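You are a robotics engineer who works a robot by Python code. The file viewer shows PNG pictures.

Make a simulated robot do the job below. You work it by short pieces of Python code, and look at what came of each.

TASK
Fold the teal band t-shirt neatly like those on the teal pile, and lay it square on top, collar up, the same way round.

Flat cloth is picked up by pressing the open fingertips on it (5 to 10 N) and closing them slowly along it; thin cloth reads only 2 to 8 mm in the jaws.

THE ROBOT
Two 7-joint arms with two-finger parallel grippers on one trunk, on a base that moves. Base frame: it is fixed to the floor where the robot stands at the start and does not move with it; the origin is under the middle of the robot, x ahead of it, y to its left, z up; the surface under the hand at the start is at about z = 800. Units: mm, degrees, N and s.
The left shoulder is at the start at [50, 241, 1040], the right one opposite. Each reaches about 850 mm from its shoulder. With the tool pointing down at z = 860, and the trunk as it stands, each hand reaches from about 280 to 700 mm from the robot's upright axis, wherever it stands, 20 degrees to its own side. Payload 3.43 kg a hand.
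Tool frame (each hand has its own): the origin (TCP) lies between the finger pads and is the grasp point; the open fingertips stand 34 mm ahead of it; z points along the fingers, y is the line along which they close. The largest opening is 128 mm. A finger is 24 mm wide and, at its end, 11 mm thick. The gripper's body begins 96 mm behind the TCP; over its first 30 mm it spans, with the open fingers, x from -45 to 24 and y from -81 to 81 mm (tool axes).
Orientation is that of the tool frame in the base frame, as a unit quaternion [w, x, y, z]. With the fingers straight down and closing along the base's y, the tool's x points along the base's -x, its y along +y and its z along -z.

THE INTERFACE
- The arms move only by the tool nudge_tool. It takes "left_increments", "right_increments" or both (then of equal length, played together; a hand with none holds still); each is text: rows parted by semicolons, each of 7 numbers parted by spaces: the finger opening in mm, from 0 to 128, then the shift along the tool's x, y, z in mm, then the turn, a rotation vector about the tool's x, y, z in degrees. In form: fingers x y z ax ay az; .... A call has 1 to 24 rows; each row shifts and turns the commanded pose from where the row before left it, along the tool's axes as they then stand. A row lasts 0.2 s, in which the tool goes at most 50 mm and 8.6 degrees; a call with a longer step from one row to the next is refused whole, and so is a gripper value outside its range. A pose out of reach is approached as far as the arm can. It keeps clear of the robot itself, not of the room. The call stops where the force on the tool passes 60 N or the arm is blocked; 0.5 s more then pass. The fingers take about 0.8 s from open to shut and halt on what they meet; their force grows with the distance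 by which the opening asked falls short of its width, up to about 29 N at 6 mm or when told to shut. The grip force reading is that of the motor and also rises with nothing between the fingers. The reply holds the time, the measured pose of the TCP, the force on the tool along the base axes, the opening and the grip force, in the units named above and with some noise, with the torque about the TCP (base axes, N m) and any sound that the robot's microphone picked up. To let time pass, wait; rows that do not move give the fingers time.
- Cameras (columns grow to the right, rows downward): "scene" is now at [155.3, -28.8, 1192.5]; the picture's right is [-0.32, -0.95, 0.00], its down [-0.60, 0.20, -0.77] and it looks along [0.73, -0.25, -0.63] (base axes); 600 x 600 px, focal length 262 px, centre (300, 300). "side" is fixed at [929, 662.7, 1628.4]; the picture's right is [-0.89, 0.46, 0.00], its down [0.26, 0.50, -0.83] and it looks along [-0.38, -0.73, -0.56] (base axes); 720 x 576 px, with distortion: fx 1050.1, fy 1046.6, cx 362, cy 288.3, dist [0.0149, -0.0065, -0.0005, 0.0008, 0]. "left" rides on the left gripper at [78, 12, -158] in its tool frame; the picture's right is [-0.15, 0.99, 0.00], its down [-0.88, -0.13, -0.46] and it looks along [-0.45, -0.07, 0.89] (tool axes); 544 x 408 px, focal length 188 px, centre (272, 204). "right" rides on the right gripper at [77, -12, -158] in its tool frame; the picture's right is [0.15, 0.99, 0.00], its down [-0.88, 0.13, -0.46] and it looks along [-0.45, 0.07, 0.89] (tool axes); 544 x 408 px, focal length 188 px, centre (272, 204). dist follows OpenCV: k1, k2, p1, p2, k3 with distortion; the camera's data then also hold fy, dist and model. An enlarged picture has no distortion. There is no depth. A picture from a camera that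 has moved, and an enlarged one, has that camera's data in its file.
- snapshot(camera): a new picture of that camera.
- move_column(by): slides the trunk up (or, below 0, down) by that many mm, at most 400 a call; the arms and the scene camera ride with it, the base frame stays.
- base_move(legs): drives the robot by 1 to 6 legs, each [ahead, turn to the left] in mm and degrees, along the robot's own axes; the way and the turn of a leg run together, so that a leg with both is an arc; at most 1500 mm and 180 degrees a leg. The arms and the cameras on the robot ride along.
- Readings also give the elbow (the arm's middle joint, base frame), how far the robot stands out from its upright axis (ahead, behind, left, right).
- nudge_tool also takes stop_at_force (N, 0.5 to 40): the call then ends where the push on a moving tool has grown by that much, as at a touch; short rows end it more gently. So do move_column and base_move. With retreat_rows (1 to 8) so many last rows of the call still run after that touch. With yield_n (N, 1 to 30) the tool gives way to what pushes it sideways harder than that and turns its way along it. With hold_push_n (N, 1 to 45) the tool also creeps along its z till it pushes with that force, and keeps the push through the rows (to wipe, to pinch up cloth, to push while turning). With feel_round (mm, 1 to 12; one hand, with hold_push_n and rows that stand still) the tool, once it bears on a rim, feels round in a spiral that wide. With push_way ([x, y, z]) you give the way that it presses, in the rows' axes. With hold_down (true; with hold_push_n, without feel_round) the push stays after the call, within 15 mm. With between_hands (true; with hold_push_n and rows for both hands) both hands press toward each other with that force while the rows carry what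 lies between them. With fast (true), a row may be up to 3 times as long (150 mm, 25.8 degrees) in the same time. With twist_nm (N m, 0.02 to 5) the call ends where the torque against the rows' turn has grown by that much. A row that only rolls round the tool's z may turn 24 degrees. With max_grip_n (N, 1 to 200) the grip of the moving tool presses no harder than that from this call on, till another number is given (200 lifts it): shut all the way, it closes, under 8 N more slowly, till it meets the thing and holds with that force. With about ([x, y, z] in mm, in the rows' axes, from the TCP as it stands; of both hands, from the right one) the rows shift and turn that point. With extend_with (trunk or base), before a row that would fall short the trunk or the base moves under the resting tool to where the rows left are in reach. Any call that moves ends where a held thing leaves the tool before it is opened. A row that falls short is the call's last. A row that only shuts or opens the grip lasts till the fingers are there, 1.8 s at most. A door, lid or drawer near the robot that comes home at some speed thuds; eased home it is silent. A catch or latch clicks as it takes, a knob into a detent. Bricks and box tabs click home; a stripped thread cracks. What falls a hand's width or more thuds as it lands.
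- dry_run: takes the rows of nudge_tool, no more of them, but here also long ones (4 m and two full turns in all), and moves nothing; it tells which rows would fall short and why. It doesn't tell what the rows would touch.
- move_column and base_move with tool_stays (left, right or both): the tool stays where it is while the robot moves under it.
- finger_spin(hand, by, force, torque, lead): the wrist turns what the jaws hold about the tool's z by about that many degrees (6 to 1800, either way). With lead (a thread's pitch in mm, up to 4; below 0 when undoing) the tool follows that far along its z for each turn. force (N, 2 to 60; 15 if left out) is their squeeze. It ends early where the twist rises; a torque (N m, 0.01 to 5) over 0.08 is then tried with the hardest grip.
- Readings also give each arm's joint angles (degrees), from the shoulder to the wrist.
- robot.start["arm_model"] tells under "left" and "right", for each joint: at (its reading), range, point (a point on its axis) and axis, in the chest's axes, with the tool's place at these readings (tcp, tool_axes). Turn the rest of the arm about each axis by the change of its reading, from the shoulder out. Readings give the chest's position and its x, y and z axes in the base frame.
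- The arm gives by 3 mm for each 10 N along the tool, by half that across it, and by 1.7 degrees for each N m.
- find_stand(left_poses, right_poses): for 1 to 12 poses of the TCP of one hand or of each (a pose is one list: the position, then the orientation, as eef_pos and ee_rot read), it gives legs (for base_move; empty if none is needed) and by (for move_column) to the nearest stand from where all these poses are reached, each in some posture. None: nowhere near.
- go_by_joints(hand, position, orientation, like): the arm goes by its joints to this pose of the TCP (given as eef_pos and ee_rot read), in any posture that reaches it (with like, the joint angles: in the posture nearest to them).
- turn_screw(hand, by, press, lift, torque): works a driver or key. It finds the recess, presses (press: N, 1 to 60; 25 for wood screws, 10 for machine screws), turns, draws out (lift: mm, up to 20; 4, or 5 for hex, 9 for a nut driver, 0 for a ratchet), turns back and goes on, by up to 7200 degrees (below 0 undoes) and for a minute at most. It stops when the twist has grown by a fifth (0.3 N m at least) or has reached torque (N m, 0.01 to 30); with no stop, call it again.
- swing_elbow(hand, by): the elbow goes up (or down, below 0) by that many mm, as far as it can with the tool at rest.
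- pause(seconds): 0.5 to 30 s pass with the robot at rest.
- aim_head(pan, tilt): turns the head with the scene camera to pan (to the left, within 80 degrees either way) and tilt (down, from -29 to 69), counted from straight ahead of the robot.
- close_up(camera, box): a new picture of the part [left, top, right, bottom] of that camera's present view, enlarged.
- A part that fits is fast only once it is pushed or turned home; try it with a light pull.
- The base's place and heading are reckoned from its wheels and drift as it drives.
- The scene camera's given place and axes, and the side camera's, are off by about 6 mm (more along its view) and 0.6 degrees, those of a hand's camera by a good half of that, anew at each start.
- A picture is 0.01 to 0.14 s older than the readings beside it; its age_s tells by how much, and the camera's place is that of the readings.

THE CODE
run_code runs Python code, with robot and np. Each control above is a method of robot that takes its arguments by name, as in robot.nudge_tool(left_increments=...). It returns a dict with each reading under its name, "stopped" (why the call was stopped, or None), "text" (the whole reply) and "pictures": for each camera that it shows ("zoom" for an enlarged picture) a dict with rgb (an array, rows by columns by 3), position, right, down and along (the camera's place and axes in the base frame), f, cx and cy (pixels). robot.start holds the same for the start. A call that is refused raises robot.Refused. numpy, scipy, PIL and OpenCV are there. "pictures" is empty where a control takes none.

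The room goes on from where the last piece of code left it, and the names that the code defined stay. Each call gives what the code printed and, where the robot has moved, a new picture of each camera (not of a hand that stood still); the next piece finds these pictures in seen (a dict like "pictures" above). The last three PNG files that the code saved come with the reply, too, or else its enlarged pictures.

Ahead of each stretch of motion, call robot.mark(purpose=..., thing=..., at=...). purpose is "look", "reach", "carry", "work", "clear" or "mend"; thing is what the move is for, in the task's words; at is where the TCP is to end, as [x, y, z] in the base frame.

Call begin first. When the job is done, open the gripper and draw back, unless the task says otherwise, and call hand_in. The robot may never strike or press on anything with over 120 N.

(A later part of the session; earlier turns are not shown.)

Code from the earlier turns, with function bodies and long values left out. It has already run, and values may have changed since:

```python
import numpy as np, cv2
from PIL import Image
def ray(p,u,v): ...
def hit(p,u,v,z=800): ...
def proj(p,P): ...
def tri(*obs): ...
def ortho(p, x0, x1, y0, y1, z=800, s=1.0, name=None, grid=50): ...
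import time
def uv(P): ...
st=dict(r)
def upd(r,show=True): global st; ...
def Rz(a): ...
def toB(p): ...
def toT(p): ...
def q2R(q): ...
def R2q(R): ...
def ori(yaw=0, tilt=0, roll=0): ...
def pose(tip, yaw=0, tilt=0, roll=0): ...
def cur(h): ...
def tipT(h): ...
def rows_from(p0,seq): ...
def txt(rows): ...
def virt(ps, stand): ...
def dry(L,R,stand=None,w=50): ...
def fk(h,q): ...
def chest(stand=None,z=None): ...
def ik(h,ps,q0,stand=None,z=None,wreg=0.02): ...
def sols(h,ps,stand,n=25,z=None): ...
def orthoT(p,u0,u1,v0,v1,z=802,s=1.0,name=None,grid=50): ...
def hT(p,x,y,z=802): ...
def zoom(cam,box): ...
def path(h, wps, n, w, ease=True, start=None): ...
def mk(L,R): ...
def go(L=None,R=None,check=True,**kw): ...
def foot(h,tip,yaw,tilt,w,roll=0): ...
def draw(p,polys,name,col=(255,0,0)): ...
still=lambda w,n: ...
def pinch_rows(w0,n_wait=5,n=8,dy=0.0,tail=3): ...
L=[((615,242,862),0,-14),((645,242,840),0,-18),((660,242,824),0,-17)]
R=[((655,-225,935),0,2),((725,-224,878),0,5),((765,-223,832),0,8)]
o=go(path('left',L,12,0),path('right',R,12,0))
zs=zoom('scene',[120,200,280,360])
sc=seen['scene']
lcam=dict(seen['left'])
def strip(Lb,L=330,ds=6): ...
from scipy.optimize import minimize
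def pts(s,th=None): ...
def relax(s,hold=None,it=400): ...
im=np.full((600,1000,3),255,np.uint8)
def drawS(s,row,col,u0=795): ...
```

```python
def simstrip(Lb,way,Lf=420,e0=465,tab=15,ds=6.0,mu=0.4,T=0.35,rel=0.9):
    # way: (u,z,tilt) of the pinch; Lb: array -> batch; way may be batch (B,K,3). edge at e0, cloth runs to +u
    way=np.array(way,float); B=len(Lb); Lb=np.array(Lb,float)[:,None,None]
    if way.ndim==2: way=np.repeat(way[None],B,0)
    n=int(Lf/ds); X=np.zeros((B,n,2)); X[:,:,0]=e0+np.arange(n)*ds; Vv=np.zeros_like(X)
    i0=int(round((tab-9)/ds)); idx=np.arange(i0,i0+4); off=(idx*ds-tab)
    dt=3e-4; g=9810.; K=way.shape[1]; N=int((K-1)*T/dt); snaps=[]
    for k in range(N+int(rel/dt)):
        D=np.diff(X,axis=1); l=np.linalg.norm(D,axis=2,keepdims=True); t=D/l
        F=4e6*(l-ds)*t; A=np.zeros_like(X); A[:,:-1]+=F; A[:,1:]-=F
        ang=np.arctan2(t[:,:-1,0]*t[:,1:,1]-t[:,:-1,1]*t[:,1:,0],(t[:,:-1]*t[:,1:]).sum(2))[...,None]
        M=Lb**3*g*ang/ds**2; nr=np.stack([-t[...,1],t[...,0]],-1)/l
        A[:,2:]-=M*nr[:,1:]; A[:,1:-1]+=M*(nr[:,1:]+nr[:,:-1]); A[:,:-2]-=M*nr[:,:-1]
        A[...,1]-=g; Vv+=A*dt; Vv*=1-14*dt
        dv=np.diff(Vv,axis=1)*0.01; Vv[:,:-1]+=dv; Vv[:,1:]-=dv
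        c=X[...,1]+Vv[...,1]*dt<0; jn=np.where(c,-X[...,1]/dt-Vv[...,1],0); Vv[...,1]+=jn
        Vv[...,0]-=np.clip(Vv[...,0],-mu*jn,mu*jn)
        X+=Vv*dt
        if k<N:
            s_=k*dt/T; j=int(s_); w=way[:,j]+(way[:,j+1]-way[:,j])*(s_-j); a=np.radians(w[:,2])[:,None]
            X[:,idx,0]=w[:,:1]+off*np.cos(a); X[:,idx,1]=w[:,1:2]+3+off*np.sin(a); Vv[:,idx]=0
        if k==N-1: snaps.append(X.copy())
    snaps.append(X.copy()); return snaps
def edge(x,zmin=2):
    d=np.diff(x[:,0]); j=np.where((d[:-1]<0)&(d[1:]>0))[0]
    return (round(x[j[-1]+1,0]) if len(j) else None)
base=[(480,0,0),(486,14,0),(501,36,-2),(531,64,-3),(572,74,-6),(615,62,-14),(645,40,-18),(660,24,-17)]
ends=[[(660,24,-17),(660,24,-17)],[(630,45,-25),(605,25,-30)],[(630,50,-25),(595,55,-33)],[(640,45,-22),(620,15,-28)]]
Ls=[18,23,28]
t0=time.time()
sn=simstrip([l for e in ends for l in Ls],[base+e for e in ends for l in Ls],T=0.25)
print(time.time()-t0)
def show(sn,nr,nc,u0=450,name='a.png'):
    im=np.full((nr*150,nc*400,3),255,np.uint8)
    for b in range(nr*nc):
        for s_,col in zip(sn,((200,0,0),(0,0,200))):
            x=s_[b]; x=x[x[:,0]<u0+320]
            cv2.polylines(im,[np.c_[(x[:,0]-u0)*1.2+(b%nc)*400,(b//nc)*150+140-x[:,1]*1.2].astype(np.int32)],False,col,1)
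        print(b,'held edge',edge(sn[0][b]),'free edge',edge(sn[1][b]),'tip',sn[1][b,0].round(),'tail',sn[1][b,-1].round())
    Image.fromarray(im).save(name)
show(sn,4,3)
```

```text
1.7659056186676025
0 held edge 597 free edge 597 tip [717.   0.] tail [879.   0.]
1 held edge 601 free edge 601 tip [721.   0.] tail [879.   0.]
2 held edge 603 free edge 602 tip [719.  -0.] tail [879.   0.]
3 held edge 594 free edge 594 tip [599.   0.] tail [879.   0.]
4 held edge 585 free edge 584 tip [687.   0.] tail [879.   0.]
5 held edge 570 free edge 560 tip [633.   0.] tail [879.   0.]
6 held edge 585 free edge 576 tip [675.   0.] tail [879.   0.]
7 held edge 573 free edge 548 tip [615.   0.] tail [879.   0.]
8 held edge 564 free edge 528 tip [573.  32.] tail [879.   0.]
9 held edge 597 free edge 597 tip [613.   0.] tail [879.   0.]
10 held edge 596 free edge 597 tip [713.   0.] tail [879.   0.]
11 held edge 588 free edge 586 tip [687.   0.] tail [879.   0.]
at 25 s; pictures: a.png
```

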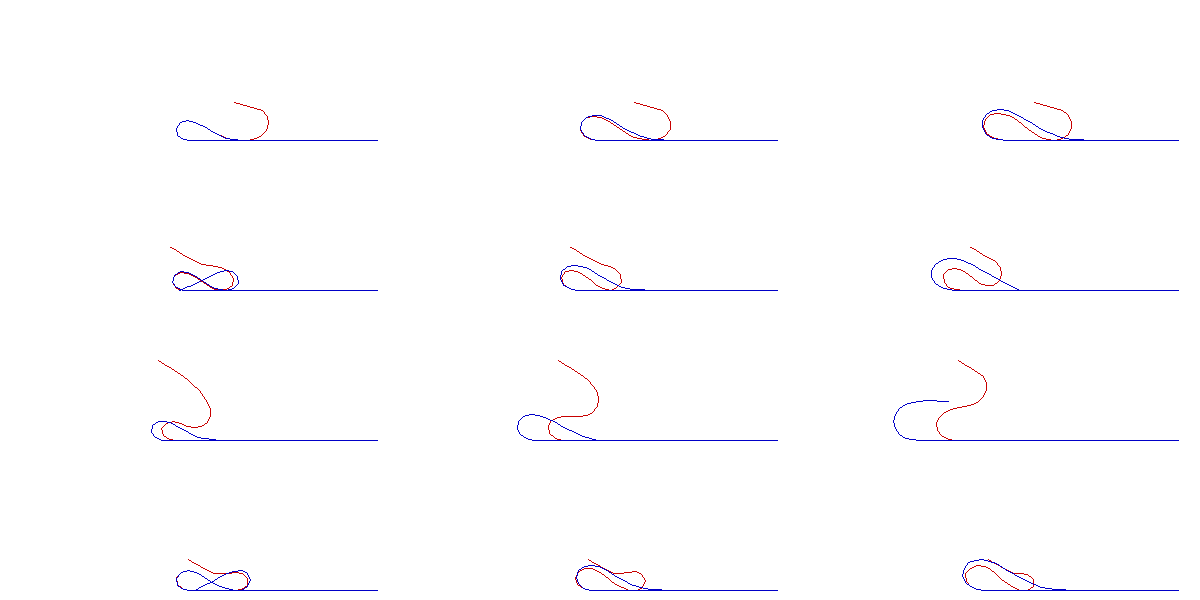

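```python
Ls=[20,23,26]
ends=[[(635,45,-24),(u,z,-30)] for u,z in ((620,45),(610,45),(610,35),(600,35))]
sn=simstrip([l for e in ends for l in Ls],[base+e for e in ends for l in Ls],T=0.25); show(sn,4,3)
baseR=[(363,0,-5),(375,30,-5),(408,80,-4),(473,140,-2),(564,162,0),(655,133,2),(725,76,5),(765,30,8)]
ends=[[(765,30,8),(765,30,8)]]+[[(735,62,2),(u,z,-8)] for u,z in ((700,80),(690,70),(690,50),(675,70))]
sn=simstrip([l for e in ends for l in Ls],[baseR+e for e in ends for l in Ls],Lf=560,e0=329,tab=34,T=0.25); show(sn,5,3,u0=520,name='b.png')
```

```text
0 held edge 590 free edge 587 tip [695.   0.] tail [879.   0.]
1 held edge 584 free edge 576 tip [672.  -0.] tail [879.   0.]
2 held edge 580 free edge 566 tip [650.   0.] tail [879.   0.]
3 held edge 588 free edge 584 tip [689.   0.] tail [879.   0.]
4 held edge 582 free edge 571 tip [661.   0.] tail [879.   0.]
5 held edge 577 free edge 558 tip [633.  -0.] tail [879.   0.]
6 held edge 591 free edge 589 tip [700.   0.] tail [879.   0.]
7 held edge 584 free edge 579 tip [677.   0.] tail [879.   0.]
8 held edge 577 free edge 566 tip [649.   0.] tail [879.   0.]
9 held edge 590 free edge 587 tip [695.   0.] tail [879.   0.]
10 held edge 582 free edge 575 tip [669.   0.] tail [879.   0.]
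11 held edge 575 free edge 558 tip [633.  -0.] tail [879.   0.]
0 held edge 593 free edge 593 tip [737.   0.] tail [881.   0.]
1 held edge 596 free edge 596 tip [761.  27.] tail [881.   0.]
2 held edge 599 free edge 599 tip [851.  -0.] tail [881.   0.]
3 held edge 593 free edge 592 tip [663.  -0.] tail [881.   0.]
4 held edge 596 free edge 596 tip [666.   0.] tail [881.   0.]
5 held edge 599 free edge 599 tip [672.   0.] tail [881.   0.]
6 held edge 593 free edge 592 tip [653.  -0.] tail [881.   0.]
7 held edge 596 free edge 596 tip [656.   0.] tail [881.   0.]
8 held edge 599 free edge 599 tip [660.  -0.] tail [881.   0.]
9 held edge 593 free edge 593 tip [655.   0.] tail [881.   0.]
10 held edge 596 free edge 596 tip [657.  -0.] tail [881.   0.]
11 held edge 599 free edge 599 tip [660.  -0.] tail [881.   0.]
12 held edge 593 free edge 592 tip [634.   0.] tail [881.   0.]
13 held edge 596 free edge 596 tip [637.   0.] tail [881.   0.]
14 held edge 599 free edge 599 tip [640.   0.] tail [881.   0.]
at 25 s; pictures: a.png, b.png
```

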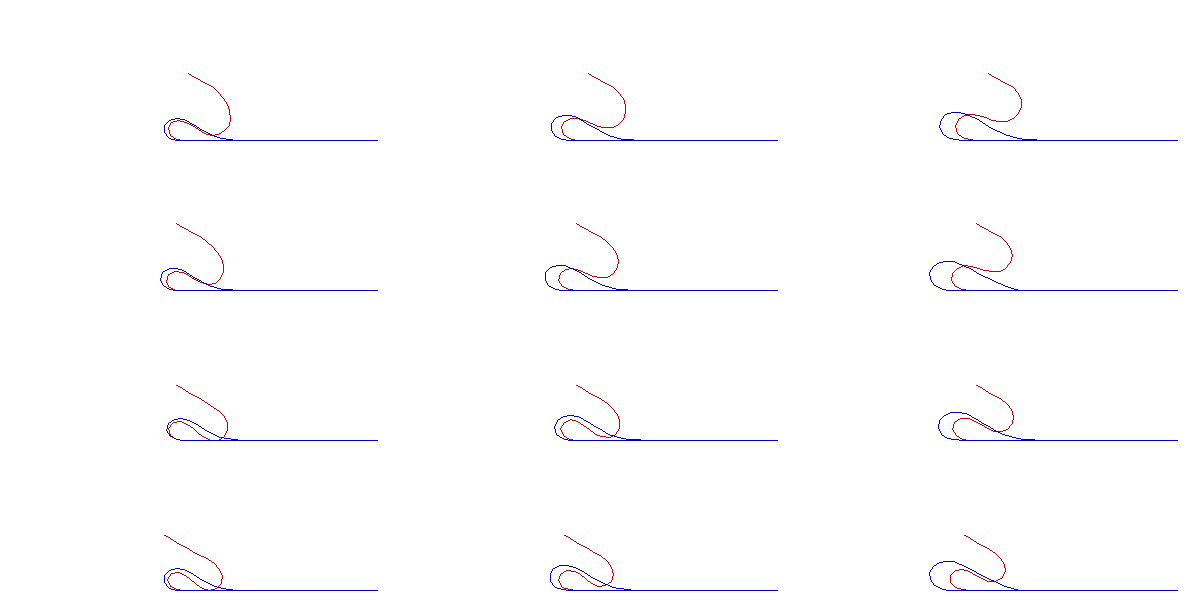

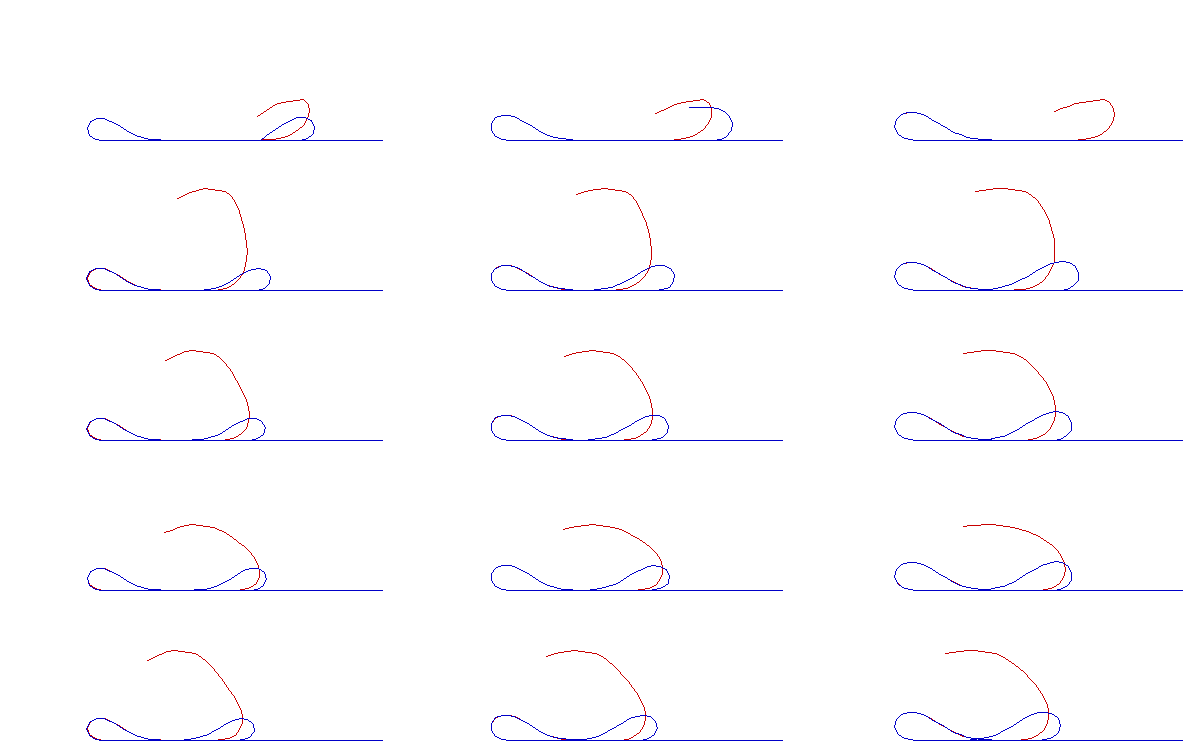

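```python
Ls=[20,23,26]
ends=[[(720,90,4),(650,145,0),(um,zm,-3),(640,115,-4),(685,65,-4),(ue,28,-2)] for um,zm,ue in ((590,160,707),(590,170,707),(610,165,707),(575,165,715))]
sn=simstrip([l for e in ends for l in Ls],[baseR+e for e in ends for l in Ls],Lf=560,e0=329,tab=34,T=0.25); show(sn,4,3,u0=520,name='b.png')
L=[((635,242,850),0,-22),((600,243,866),0,-26),((580,244,870),0,-28)]
R=[((720,-224,893),0,4),((650,-225,948),0,0),((585,-225,968),0,-3)]
print(robot.dry_run(**mk(path('left',L,11,0),path('right',R,11,0)))['text'])
print(ik('left',pose((608,243,840),0,-30),np.array(st['left_joint angles']))[:2])
print(ik('right',pose((707,-224,830),0,-2),np.array(st['right_joint angles']))[:2])
```

```text
0 held edge 593 free edge 593 tip [682.  -0.] tail [881.   0.]
1 held edge 588 free edge 588 tip [684.   0.] tail [881.   0.]
2 held edge 578 free edge 578 tip [697.  14.] tail [881.   0.]
3 held edge 590 free edge 590 tip [682.   0.] tail [881.   0.]
4 held edge 584 free edge 584 tip [685.   0.] tail [881.   0.]
5 held edge 574 free edge 574 tip [802.  -0.] tail [881.   0.]
6 held edge 594 free edge 594 tip [682.   0.] tail [881.   0.]
7 held edge 589 free edge 589 tip [684.   0.] tail [881.   0.]
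8 held edge 580 free edge 580 tip [691.   0.] tail [881.   0.]
9 held edge 590 free edge 590 tip [691.   0.] tail [881.   0.]
10 held edge 584 free edge 584 tip [696.   0.] tail [881.   0.]
11 held edge 574 free edge 574 tip [801.   0.] tail [881.   0.]
every row is in reach
(array([ 101.26337313,   12.70451732, -120.75081702,   32.21617664,
        -52.20845125,  114.        , -163.8465734 ]), np.float64(0.013467448808042848))
(array([  99.52736241,   23.88924614,  -98.41696621,   50.14957734,
        -79.5476246 ,   93.92162703, -153.75207982]), np.float64(0.002619690234777829))
at 25 s; pictures: scene, side, b.png
```

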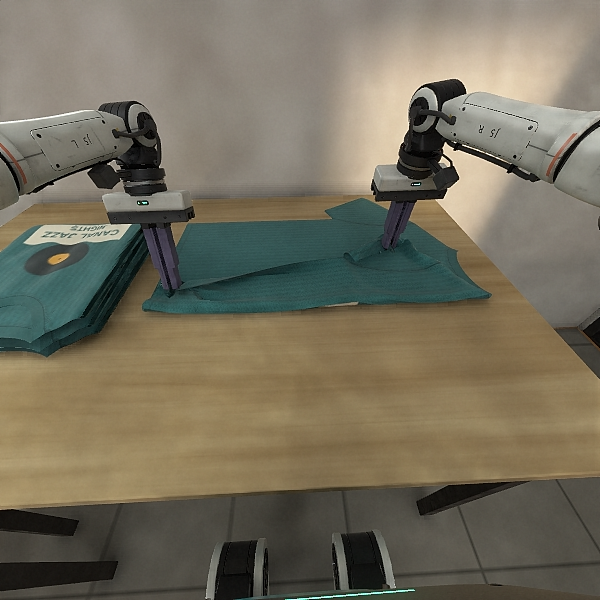

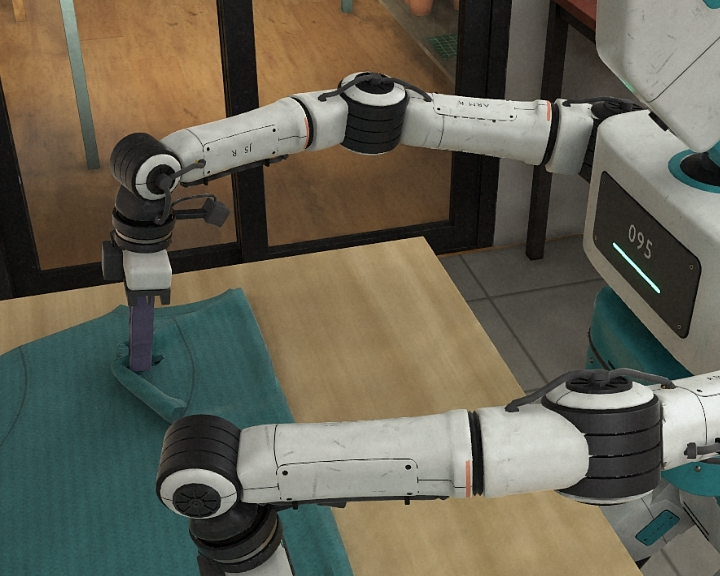

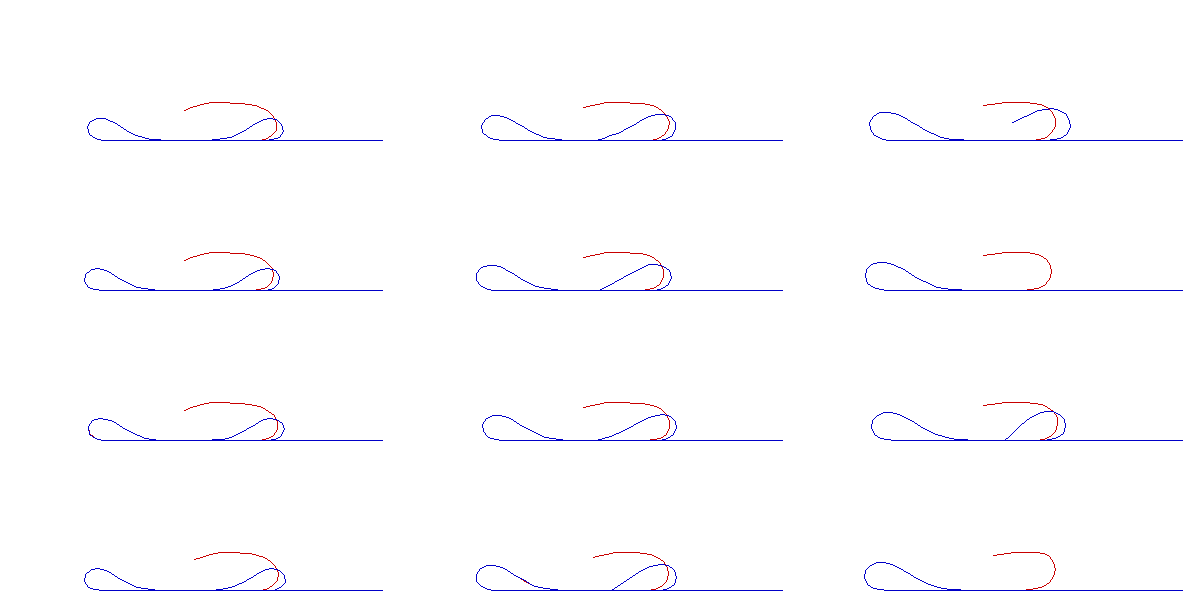

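```python
robot.mark(purpose='mend',thing='near fold of the teal band t-shirt (set the fold line)',at=pose((707,-224,830),tilt=-2)[0].round().tolist())
L=[((635,242,850),0,-22),((600,243,868),0,-26),((572,244,874),0,-29)]
R=[((720,-224,895),0,4),((645,-225,958),0,-2),((562,-226,984),0,-10)]
o=go(path('left',L,11,0),path('right',R,11,0))
sc=robot.snapshot(camera='scene')['pictures']['scene']
orthoT(sc,450,1150,-520,420,z=806,s=1.2,name='o1.png');
```

```text
t 28.0 stopped None base [98.1, -11.6, -10.8] chest z 1040.9
  left uvz [588.5 245.  904.5] F [1.2, 1.4, -0.4] w 5.2 g 4.2 q [108.8, 23.5, -116.5, 54.6, -52.0, 111.3, -152.5] elb [486.0, 270.0, 1127.0]
  right uvz [ 567.1 -226.  1017.9] F [1.5, -0.2, -2.1] w 4.4 g 9.8 q [123.5, 36.2, -104.8, 76.6, -58.9, 109.2, -138.8] elb [286.0, -462.0, 1181.0]
at 29 s; pictures: scene, right, left, side, o1.png
```

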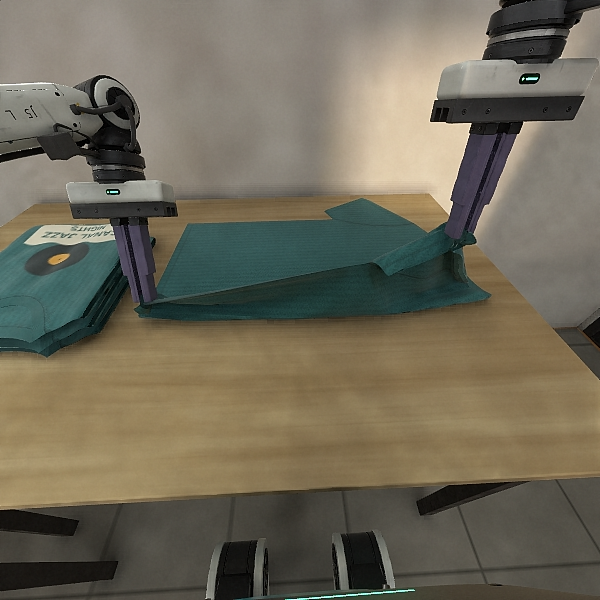

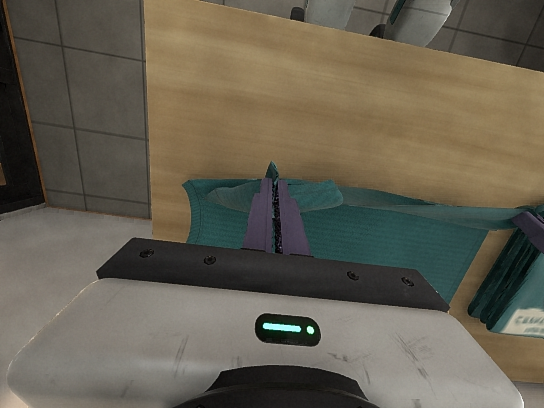

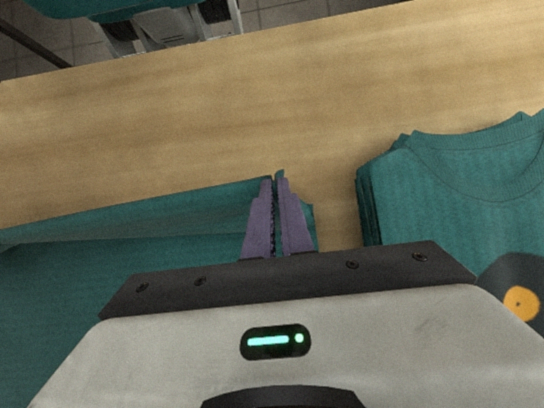

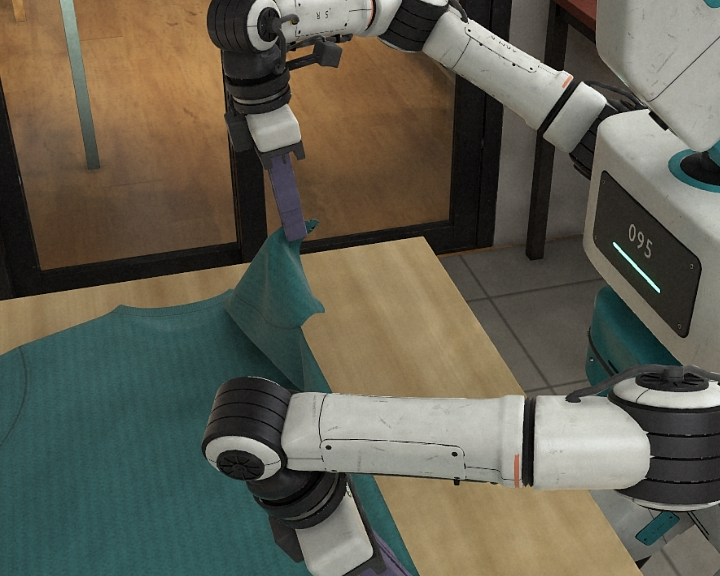

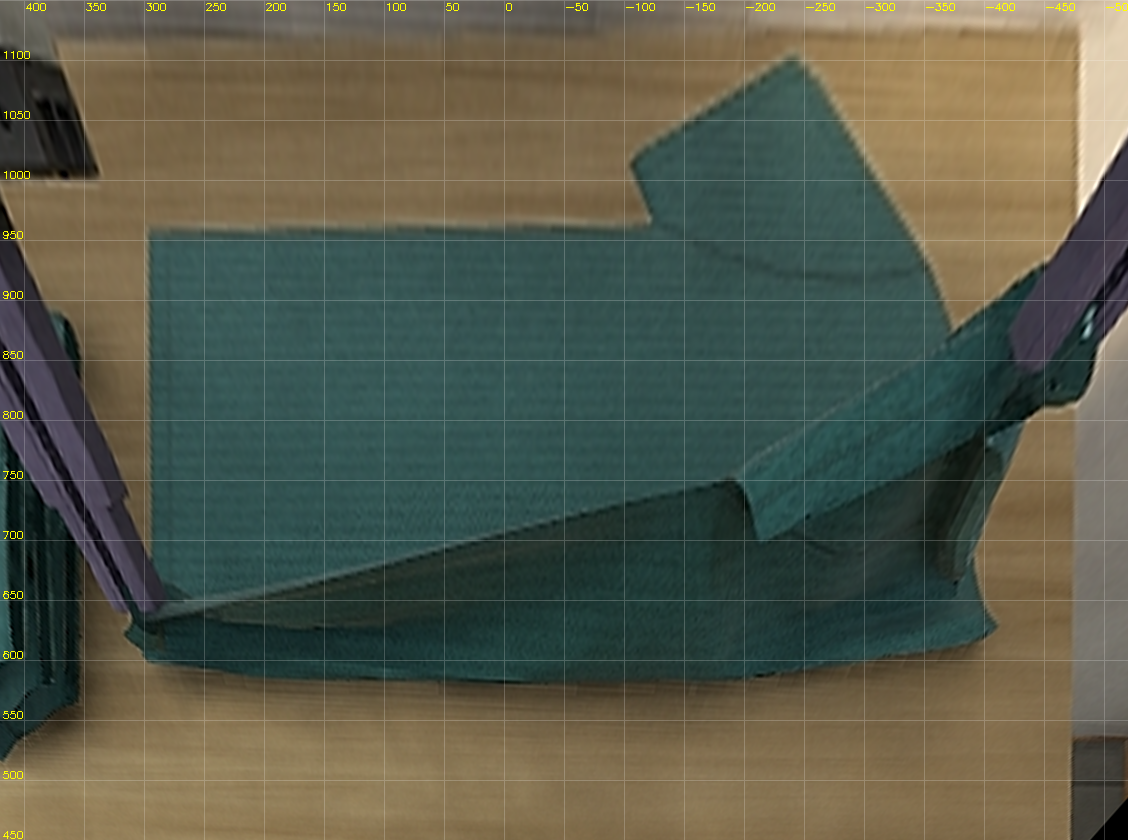

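```python
L=[((552,244,873),0,-29)]
R=[((510,-222,982),0,-13),((462,-218,964),0,-16)]
o=go(path('left',L,6,0),path('right',R,6,0))
sc=robot.snapshot(camera='scene')['pictures']['scene']
orthoT(sc,450,1150,-520,420,z=806,s=1.2,name='o1.png');
```

```text
t 30.1 stopped None base [98.1, -11.6, -10.8] chest z 1040.7
  left uvz [568.8 243.6 902.4] F [-1.5, 0.9, -1.4] w 5.2 g 4.0 q [110.4, 27.1, -116.3, 63.1, -51.5, 109.1, -147.8] elb [481.0, 290.0, 1132.0]
  right uvz [ 471.5 -217.5  996.3] F [-0.6, 0.6, 1.7] w 4.4 g 10.1 q [129.0, 45.1, -108.7, 98.5, -49.2, 105.9, -126.7] elb [243.0, -493.0, 1182.0]
at 31 s; pictures: scene, right, left, side, o1.png
```

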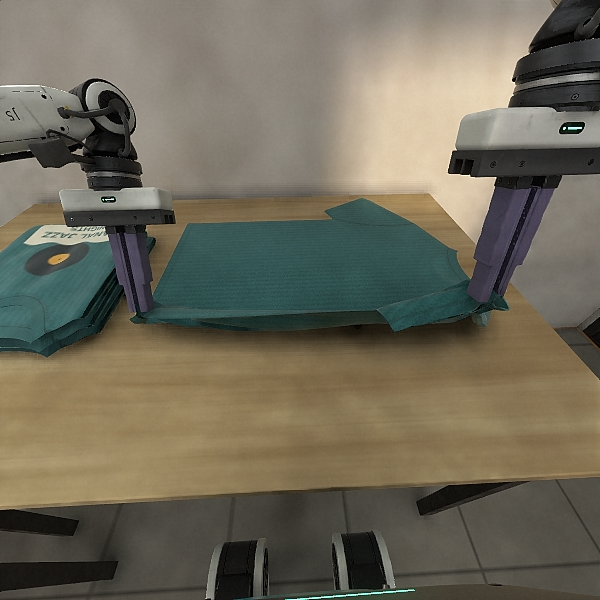

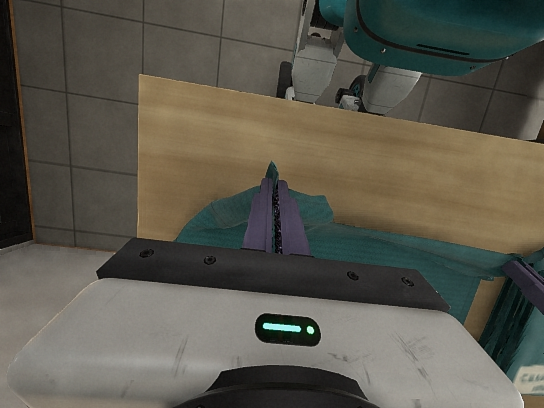

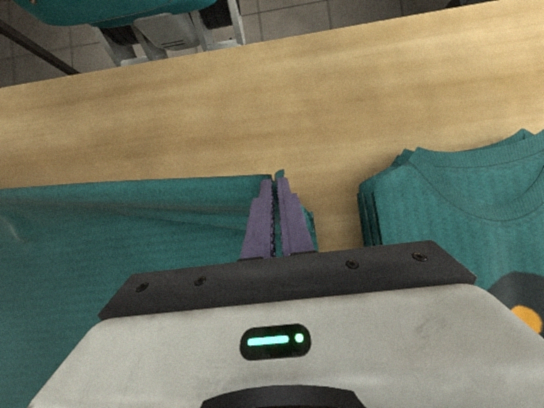

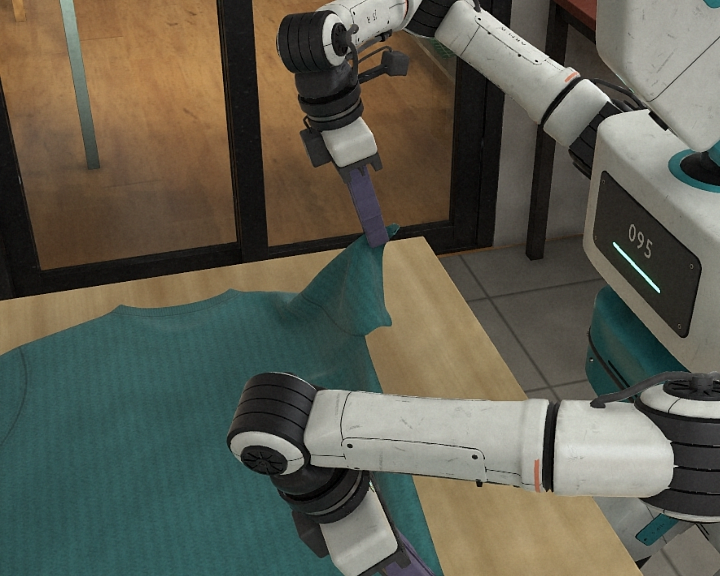

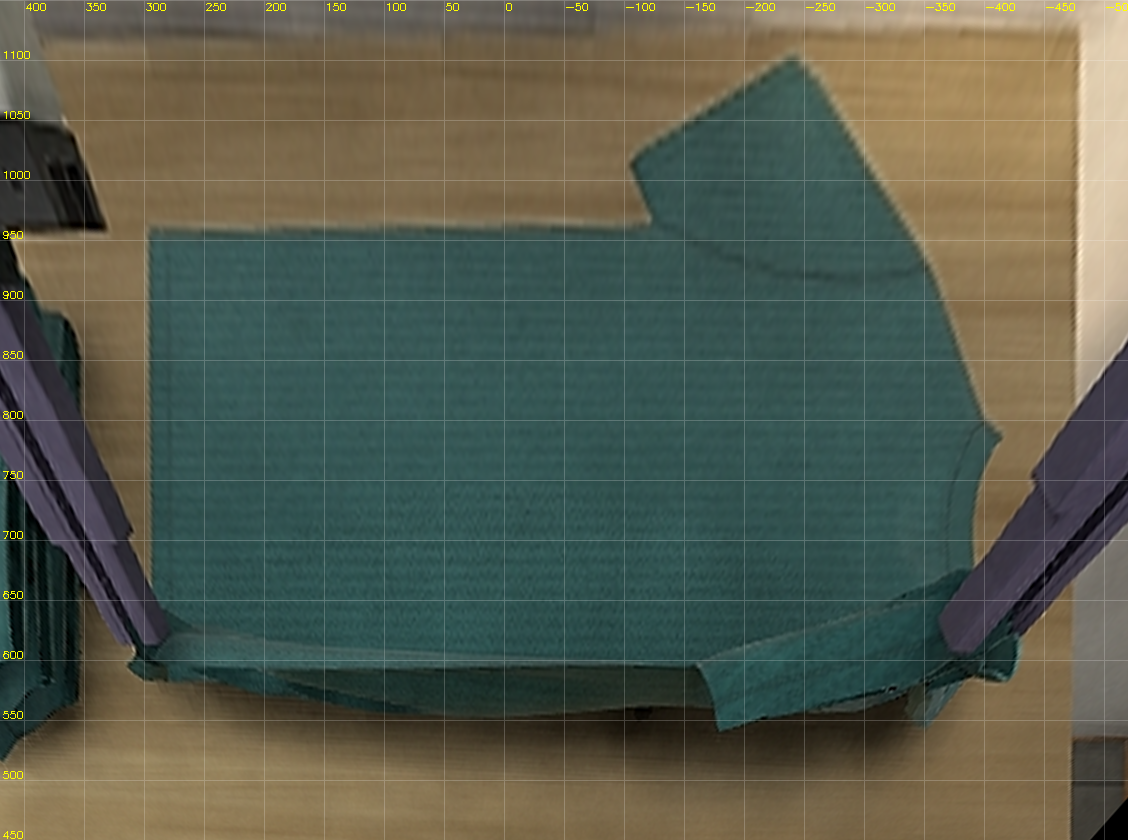

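```python
L=[((580,244,868),0,-29),((602,244,854),0,-29),((612,244,841),0,-28)]
R=[((552,-225,960),0,-13),((628,-227,932),0,-9),((683,-227,878),0,-5),((706,-227,832),0,-2)]
o=go(path('left',L,13,0),path('right',R,13,0))
sc=robot.snapshot(camera='scene')['pictures']['scene']
orthoT(sc,450,1150,-520,420,z=806,s=1.2,name='o1.png');
```

```text
t 33.6 stopped None base [98.1, -11.6, -10.8] chest z 1039.6
  left uvz [627.6 244.  870.5] F [-2.5, 1.1, 0.6] w 5.4 g 3.3 q [101.4, 14.5, -116.6, 34.9, -55.8, 112.9, -161.7] elb [499.0, 220.0, 1091.0]
  right uvz [ 706.5 -227.   864.9] F [-0.9, -0.4, 2.3] w 4.4 g 9.5 q [105.1, 22.8, -111.9, 50.1, -68.5, 89.0, -155.5] elb [361.0, -411.0, 1109.0]
at 34 s; pictures: scene, right, left, side, o1.png
```

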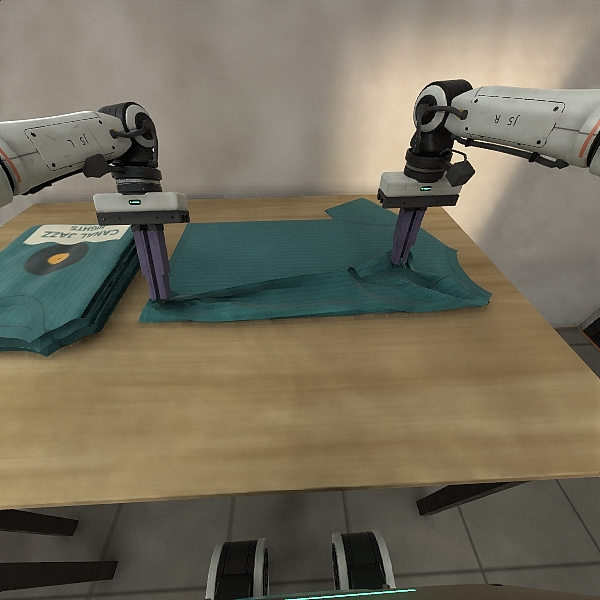

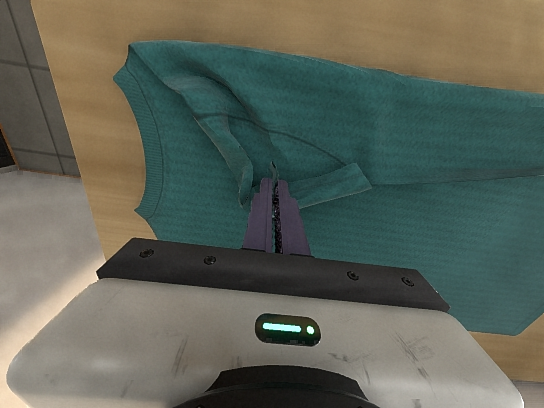

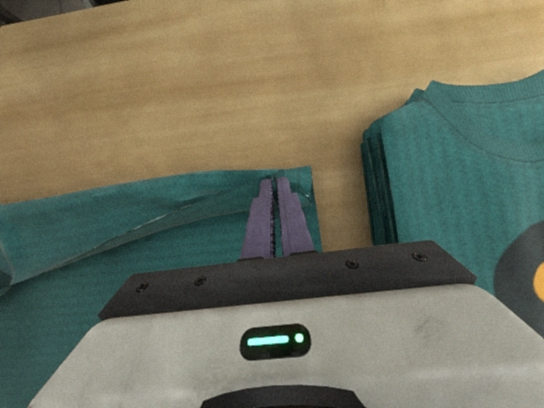

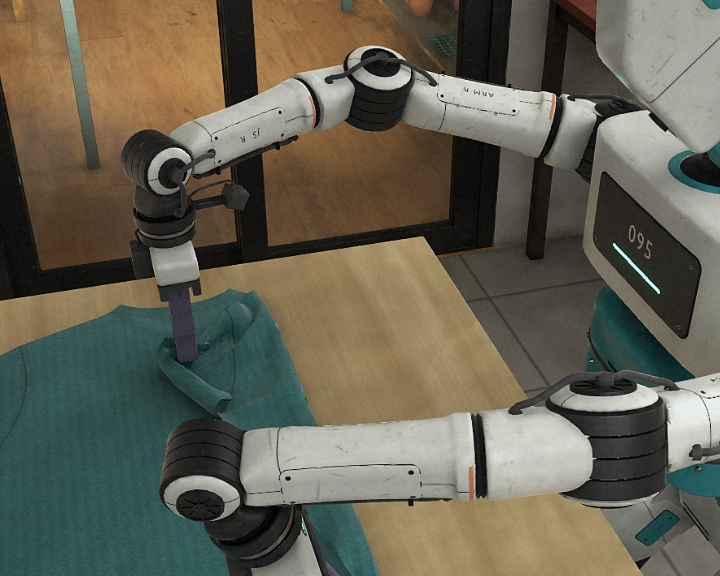

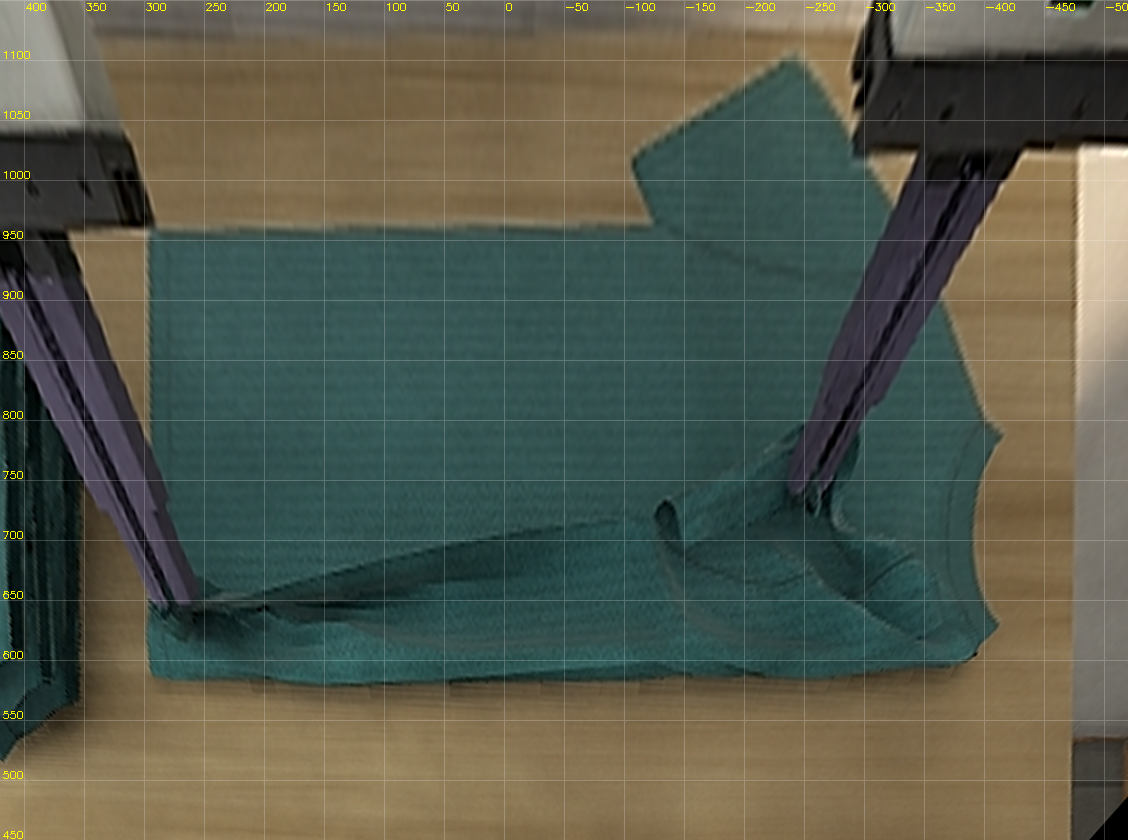

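```python
robot.mark(purpose='clear',thing='near flap of the teal band t-shirt',at=pose((730,-227,850),tilt=2)[0].round().tolist())
def hold(h,ws): return [(cur(h),w) for w in ws]
L=hold('left',[25,50,60,60])+path('left',[((620,250,885),0,-22)],4,60)
R=hold('right',[25,50,60,60])+path('right',[((730,-227,836),0,2)],4,60)
o=go(L,R)
sc=robot.snapshot(camera='scene')['pictures']['scene']
orthoT(sc,450,1150,-520,420,z=806,s=1.2,name='o1.png');
```

```text
t 36.5 stopped None base [98.1, -11.6, -10.8] chest z 1039.6
  left uvz [632.1 250.4 916.7] F [-0.4, 1.1, -1.1] w 60.4 g 0.1 q [108.4, 19.4, -114.8, 43.6, -56.9, 110.6, -158.3] elb [489.0, 248.0, 1126.0]
  right uvz [ 729.3 -227.6  870.1] F [-1.0, 1.5, -0.9] w 60.4 g 0.1 q [104.6, 21.1, -111.3, 45.9, -69.8, 86.8, -157.9] elb [366.0, -403.0, 1107.0]
at 37 s; pictures: scene, right, left, side, o1.png
```

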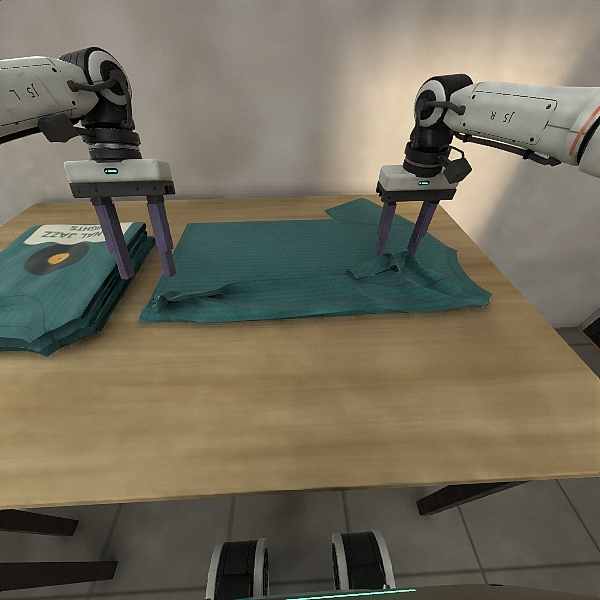

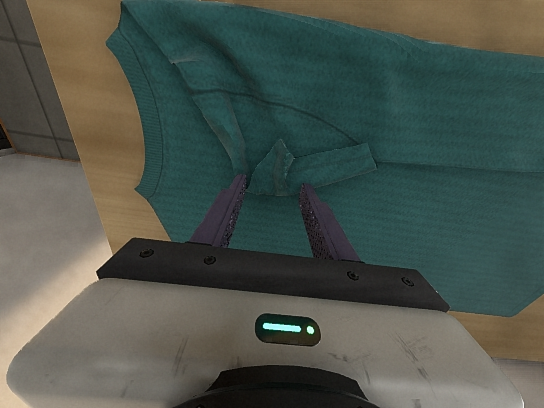

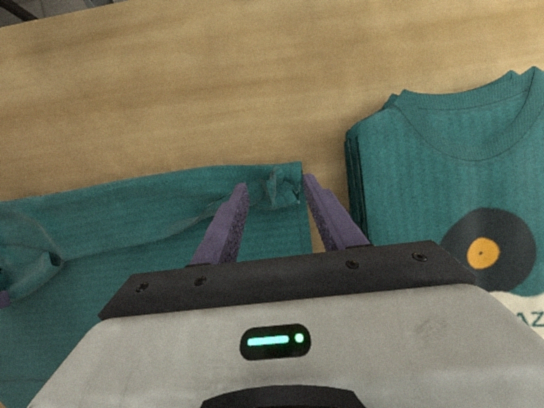

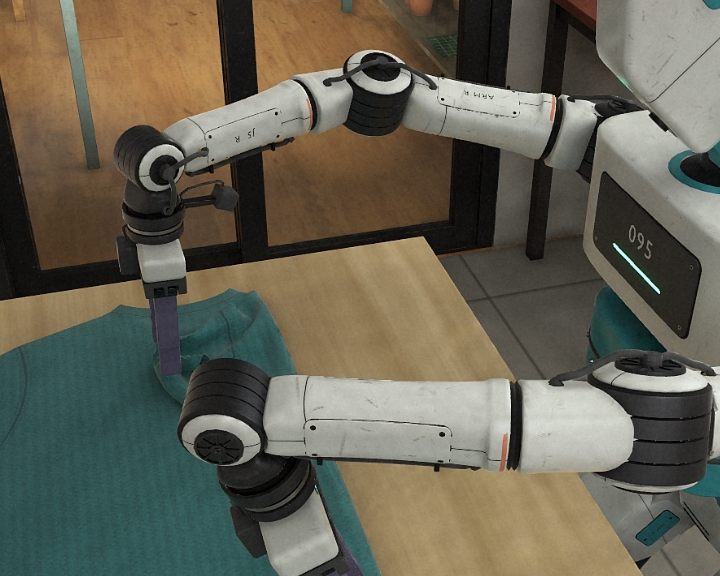

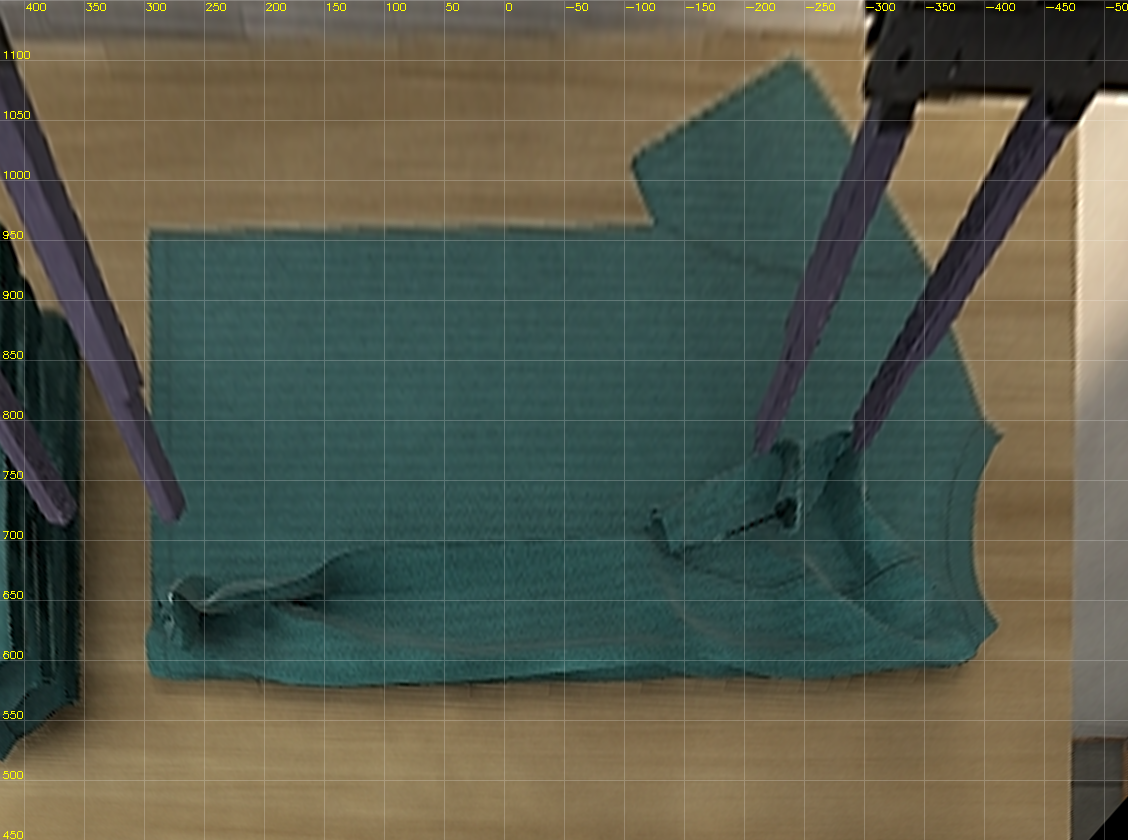

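```python
a=zoom('left',[190,130,330,235]); b=zoom('right',[200,95,400,245]); c=zoom('scene',[130,255,250,345])
Image.fromarray(a['rgb']).save('a.png');Image.fromarray(b['rgb']).save('b.png');Image.fromarray(c['rgb']).save('c.png')
```

```text
at 37 s; pictures: a.png, b.png, c.png
```

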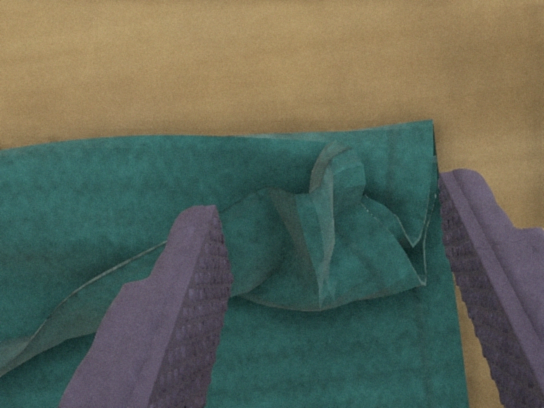

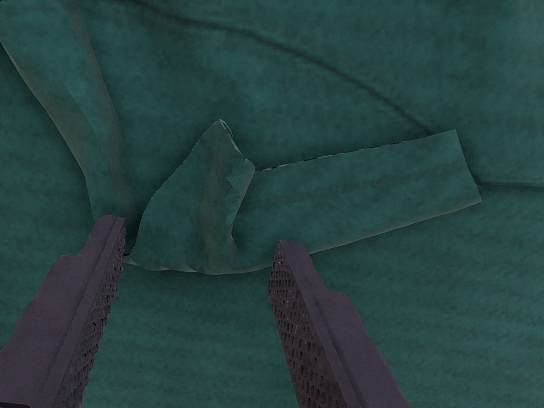

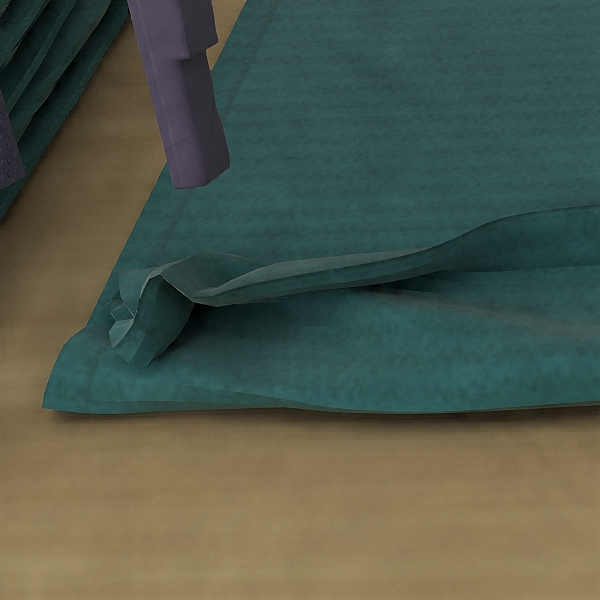

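```python
def fixL(p):
    q=dict(p); k=p['f']/188.3; q['cx']=p['cx']+3.8*k; q['cy']=p['cy']+1.5*k; return q
def T3(*ob):
    X,e=tri(*ob); return toT(X).round(1),e
A=fixL(a)
print('tab tip',T3((A,338,142),(c,140,367)))
print('fold corner',T3((A,433,120),(c,43,407)))
print('hem curl',T3((A,415,247),(c,112,315)),T3((A,425,287),(c,118,275)))
print('ridge',T3((A,268,190),(c,195,302)))
d=zoom('scene',[335,225,455,315]); Image.fromarray(d['rgb']).save('d.png')
i1=orthoT(fixL(seen['left']),560,720,80,320,z=812,s=3,grid=20)
i2=orthoT(seen['right'],560,800,-420,-80,z=812,s=2.5,grid=20)
Image.fromarray(i1).save('a.png');Image.fromarray(i2).save('b.png')
```

```text
tab tip (array([589.3, 252.3, 823.1]), array([0.5, 0.5]))
fold corner (array([584. , 289.5, 809.6]), array([0.9, 0.9]))
hem curl (array([629.7, 277.8, 812.1]), array([2.2, 2.2])) (array([645.2, 278.7, 818.9]), array([1.5, 1.5]))
ridge (array([603.3, 228.3, 842.8]), array([0.9, 0.9]))
at 37 s; pictures: d.png, a.png, b.png
```

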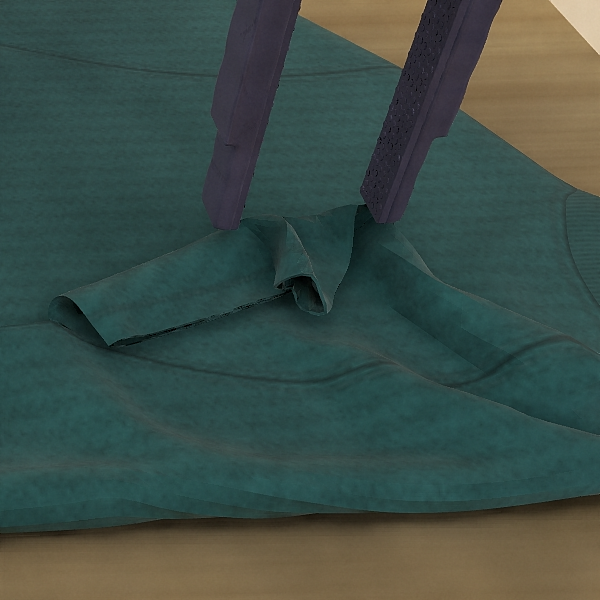

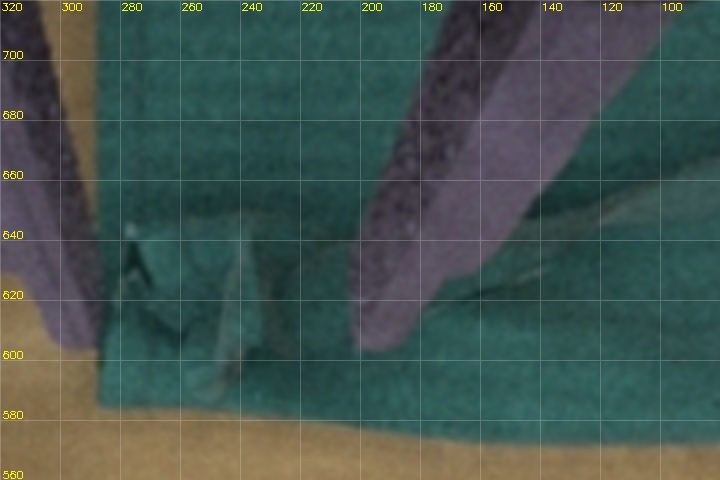

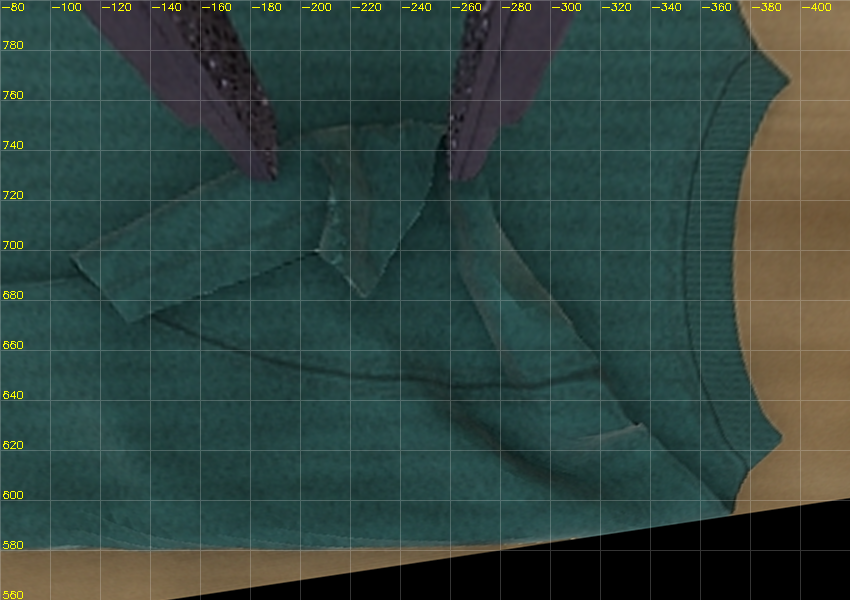

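```python
robot.mark(purpose='work',thing='near flap of the teal band t-shirt (smooth the curled corner and cuff)',at=pose((800,-190,812),tilt=16)[0].round().tolist())
L1=path('left',[((585,255,860),0,-8),((576,256,821),0,0)],8,(60,16))
R1=path('right',[((700,-212,858),0,2),((658,-194,845),0,2),((650,-192,816),0,2)],8,60)
L2=path('left',[((600,256,818),0,0),((630,257,812),0,0),((700,260,809),0,0)],13,16,start=L1[-1][0],ease=False)
R2=path('right',[((680,-192,812),0,4),((740,-192,811),0,9),((805,-192,812),0,17)],13,60,start=R1[-1][0],ease=False)
L3=path('left',[((706,260,850),0,2)],3,16,start=L2[-1][0]); R3=path('right',[((805,-192,855),0,18)],3,60,start=R2[-1][0])
o=go(L1+L2+L3,R1+R2+R3)
sc=robot.snapshot(camera='scene')['pictures']['scene']
orthoT(sc,450,1150,-520,420,z=806,s=1.2,name='o1.png');
```

```text
t 41.9 stopped None base [98.1, -11.6, -10.8] chest z 1040.7
  left uvz [705.2 259.3 883.4] F [1.6, -2.0, -1.4] w 16.4 g 0.1 q [109.2, 26.0, -114.6, 56.3, -68.0, 85.4, -154.4] elb [483.0, 283.0, 1127.0]
  right uvz [ 794.7 -191.8  887.1] F [1.2, 0.1, -0.4] w 60.4 g 0.1 q [104.9, 16.8, -111.4, 44.6, -75.9, 72.7, -153.8] elb [376.0, -382.0, 1111.0]
at 42 s; pictures: scene, right, left, side, o1.png
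```

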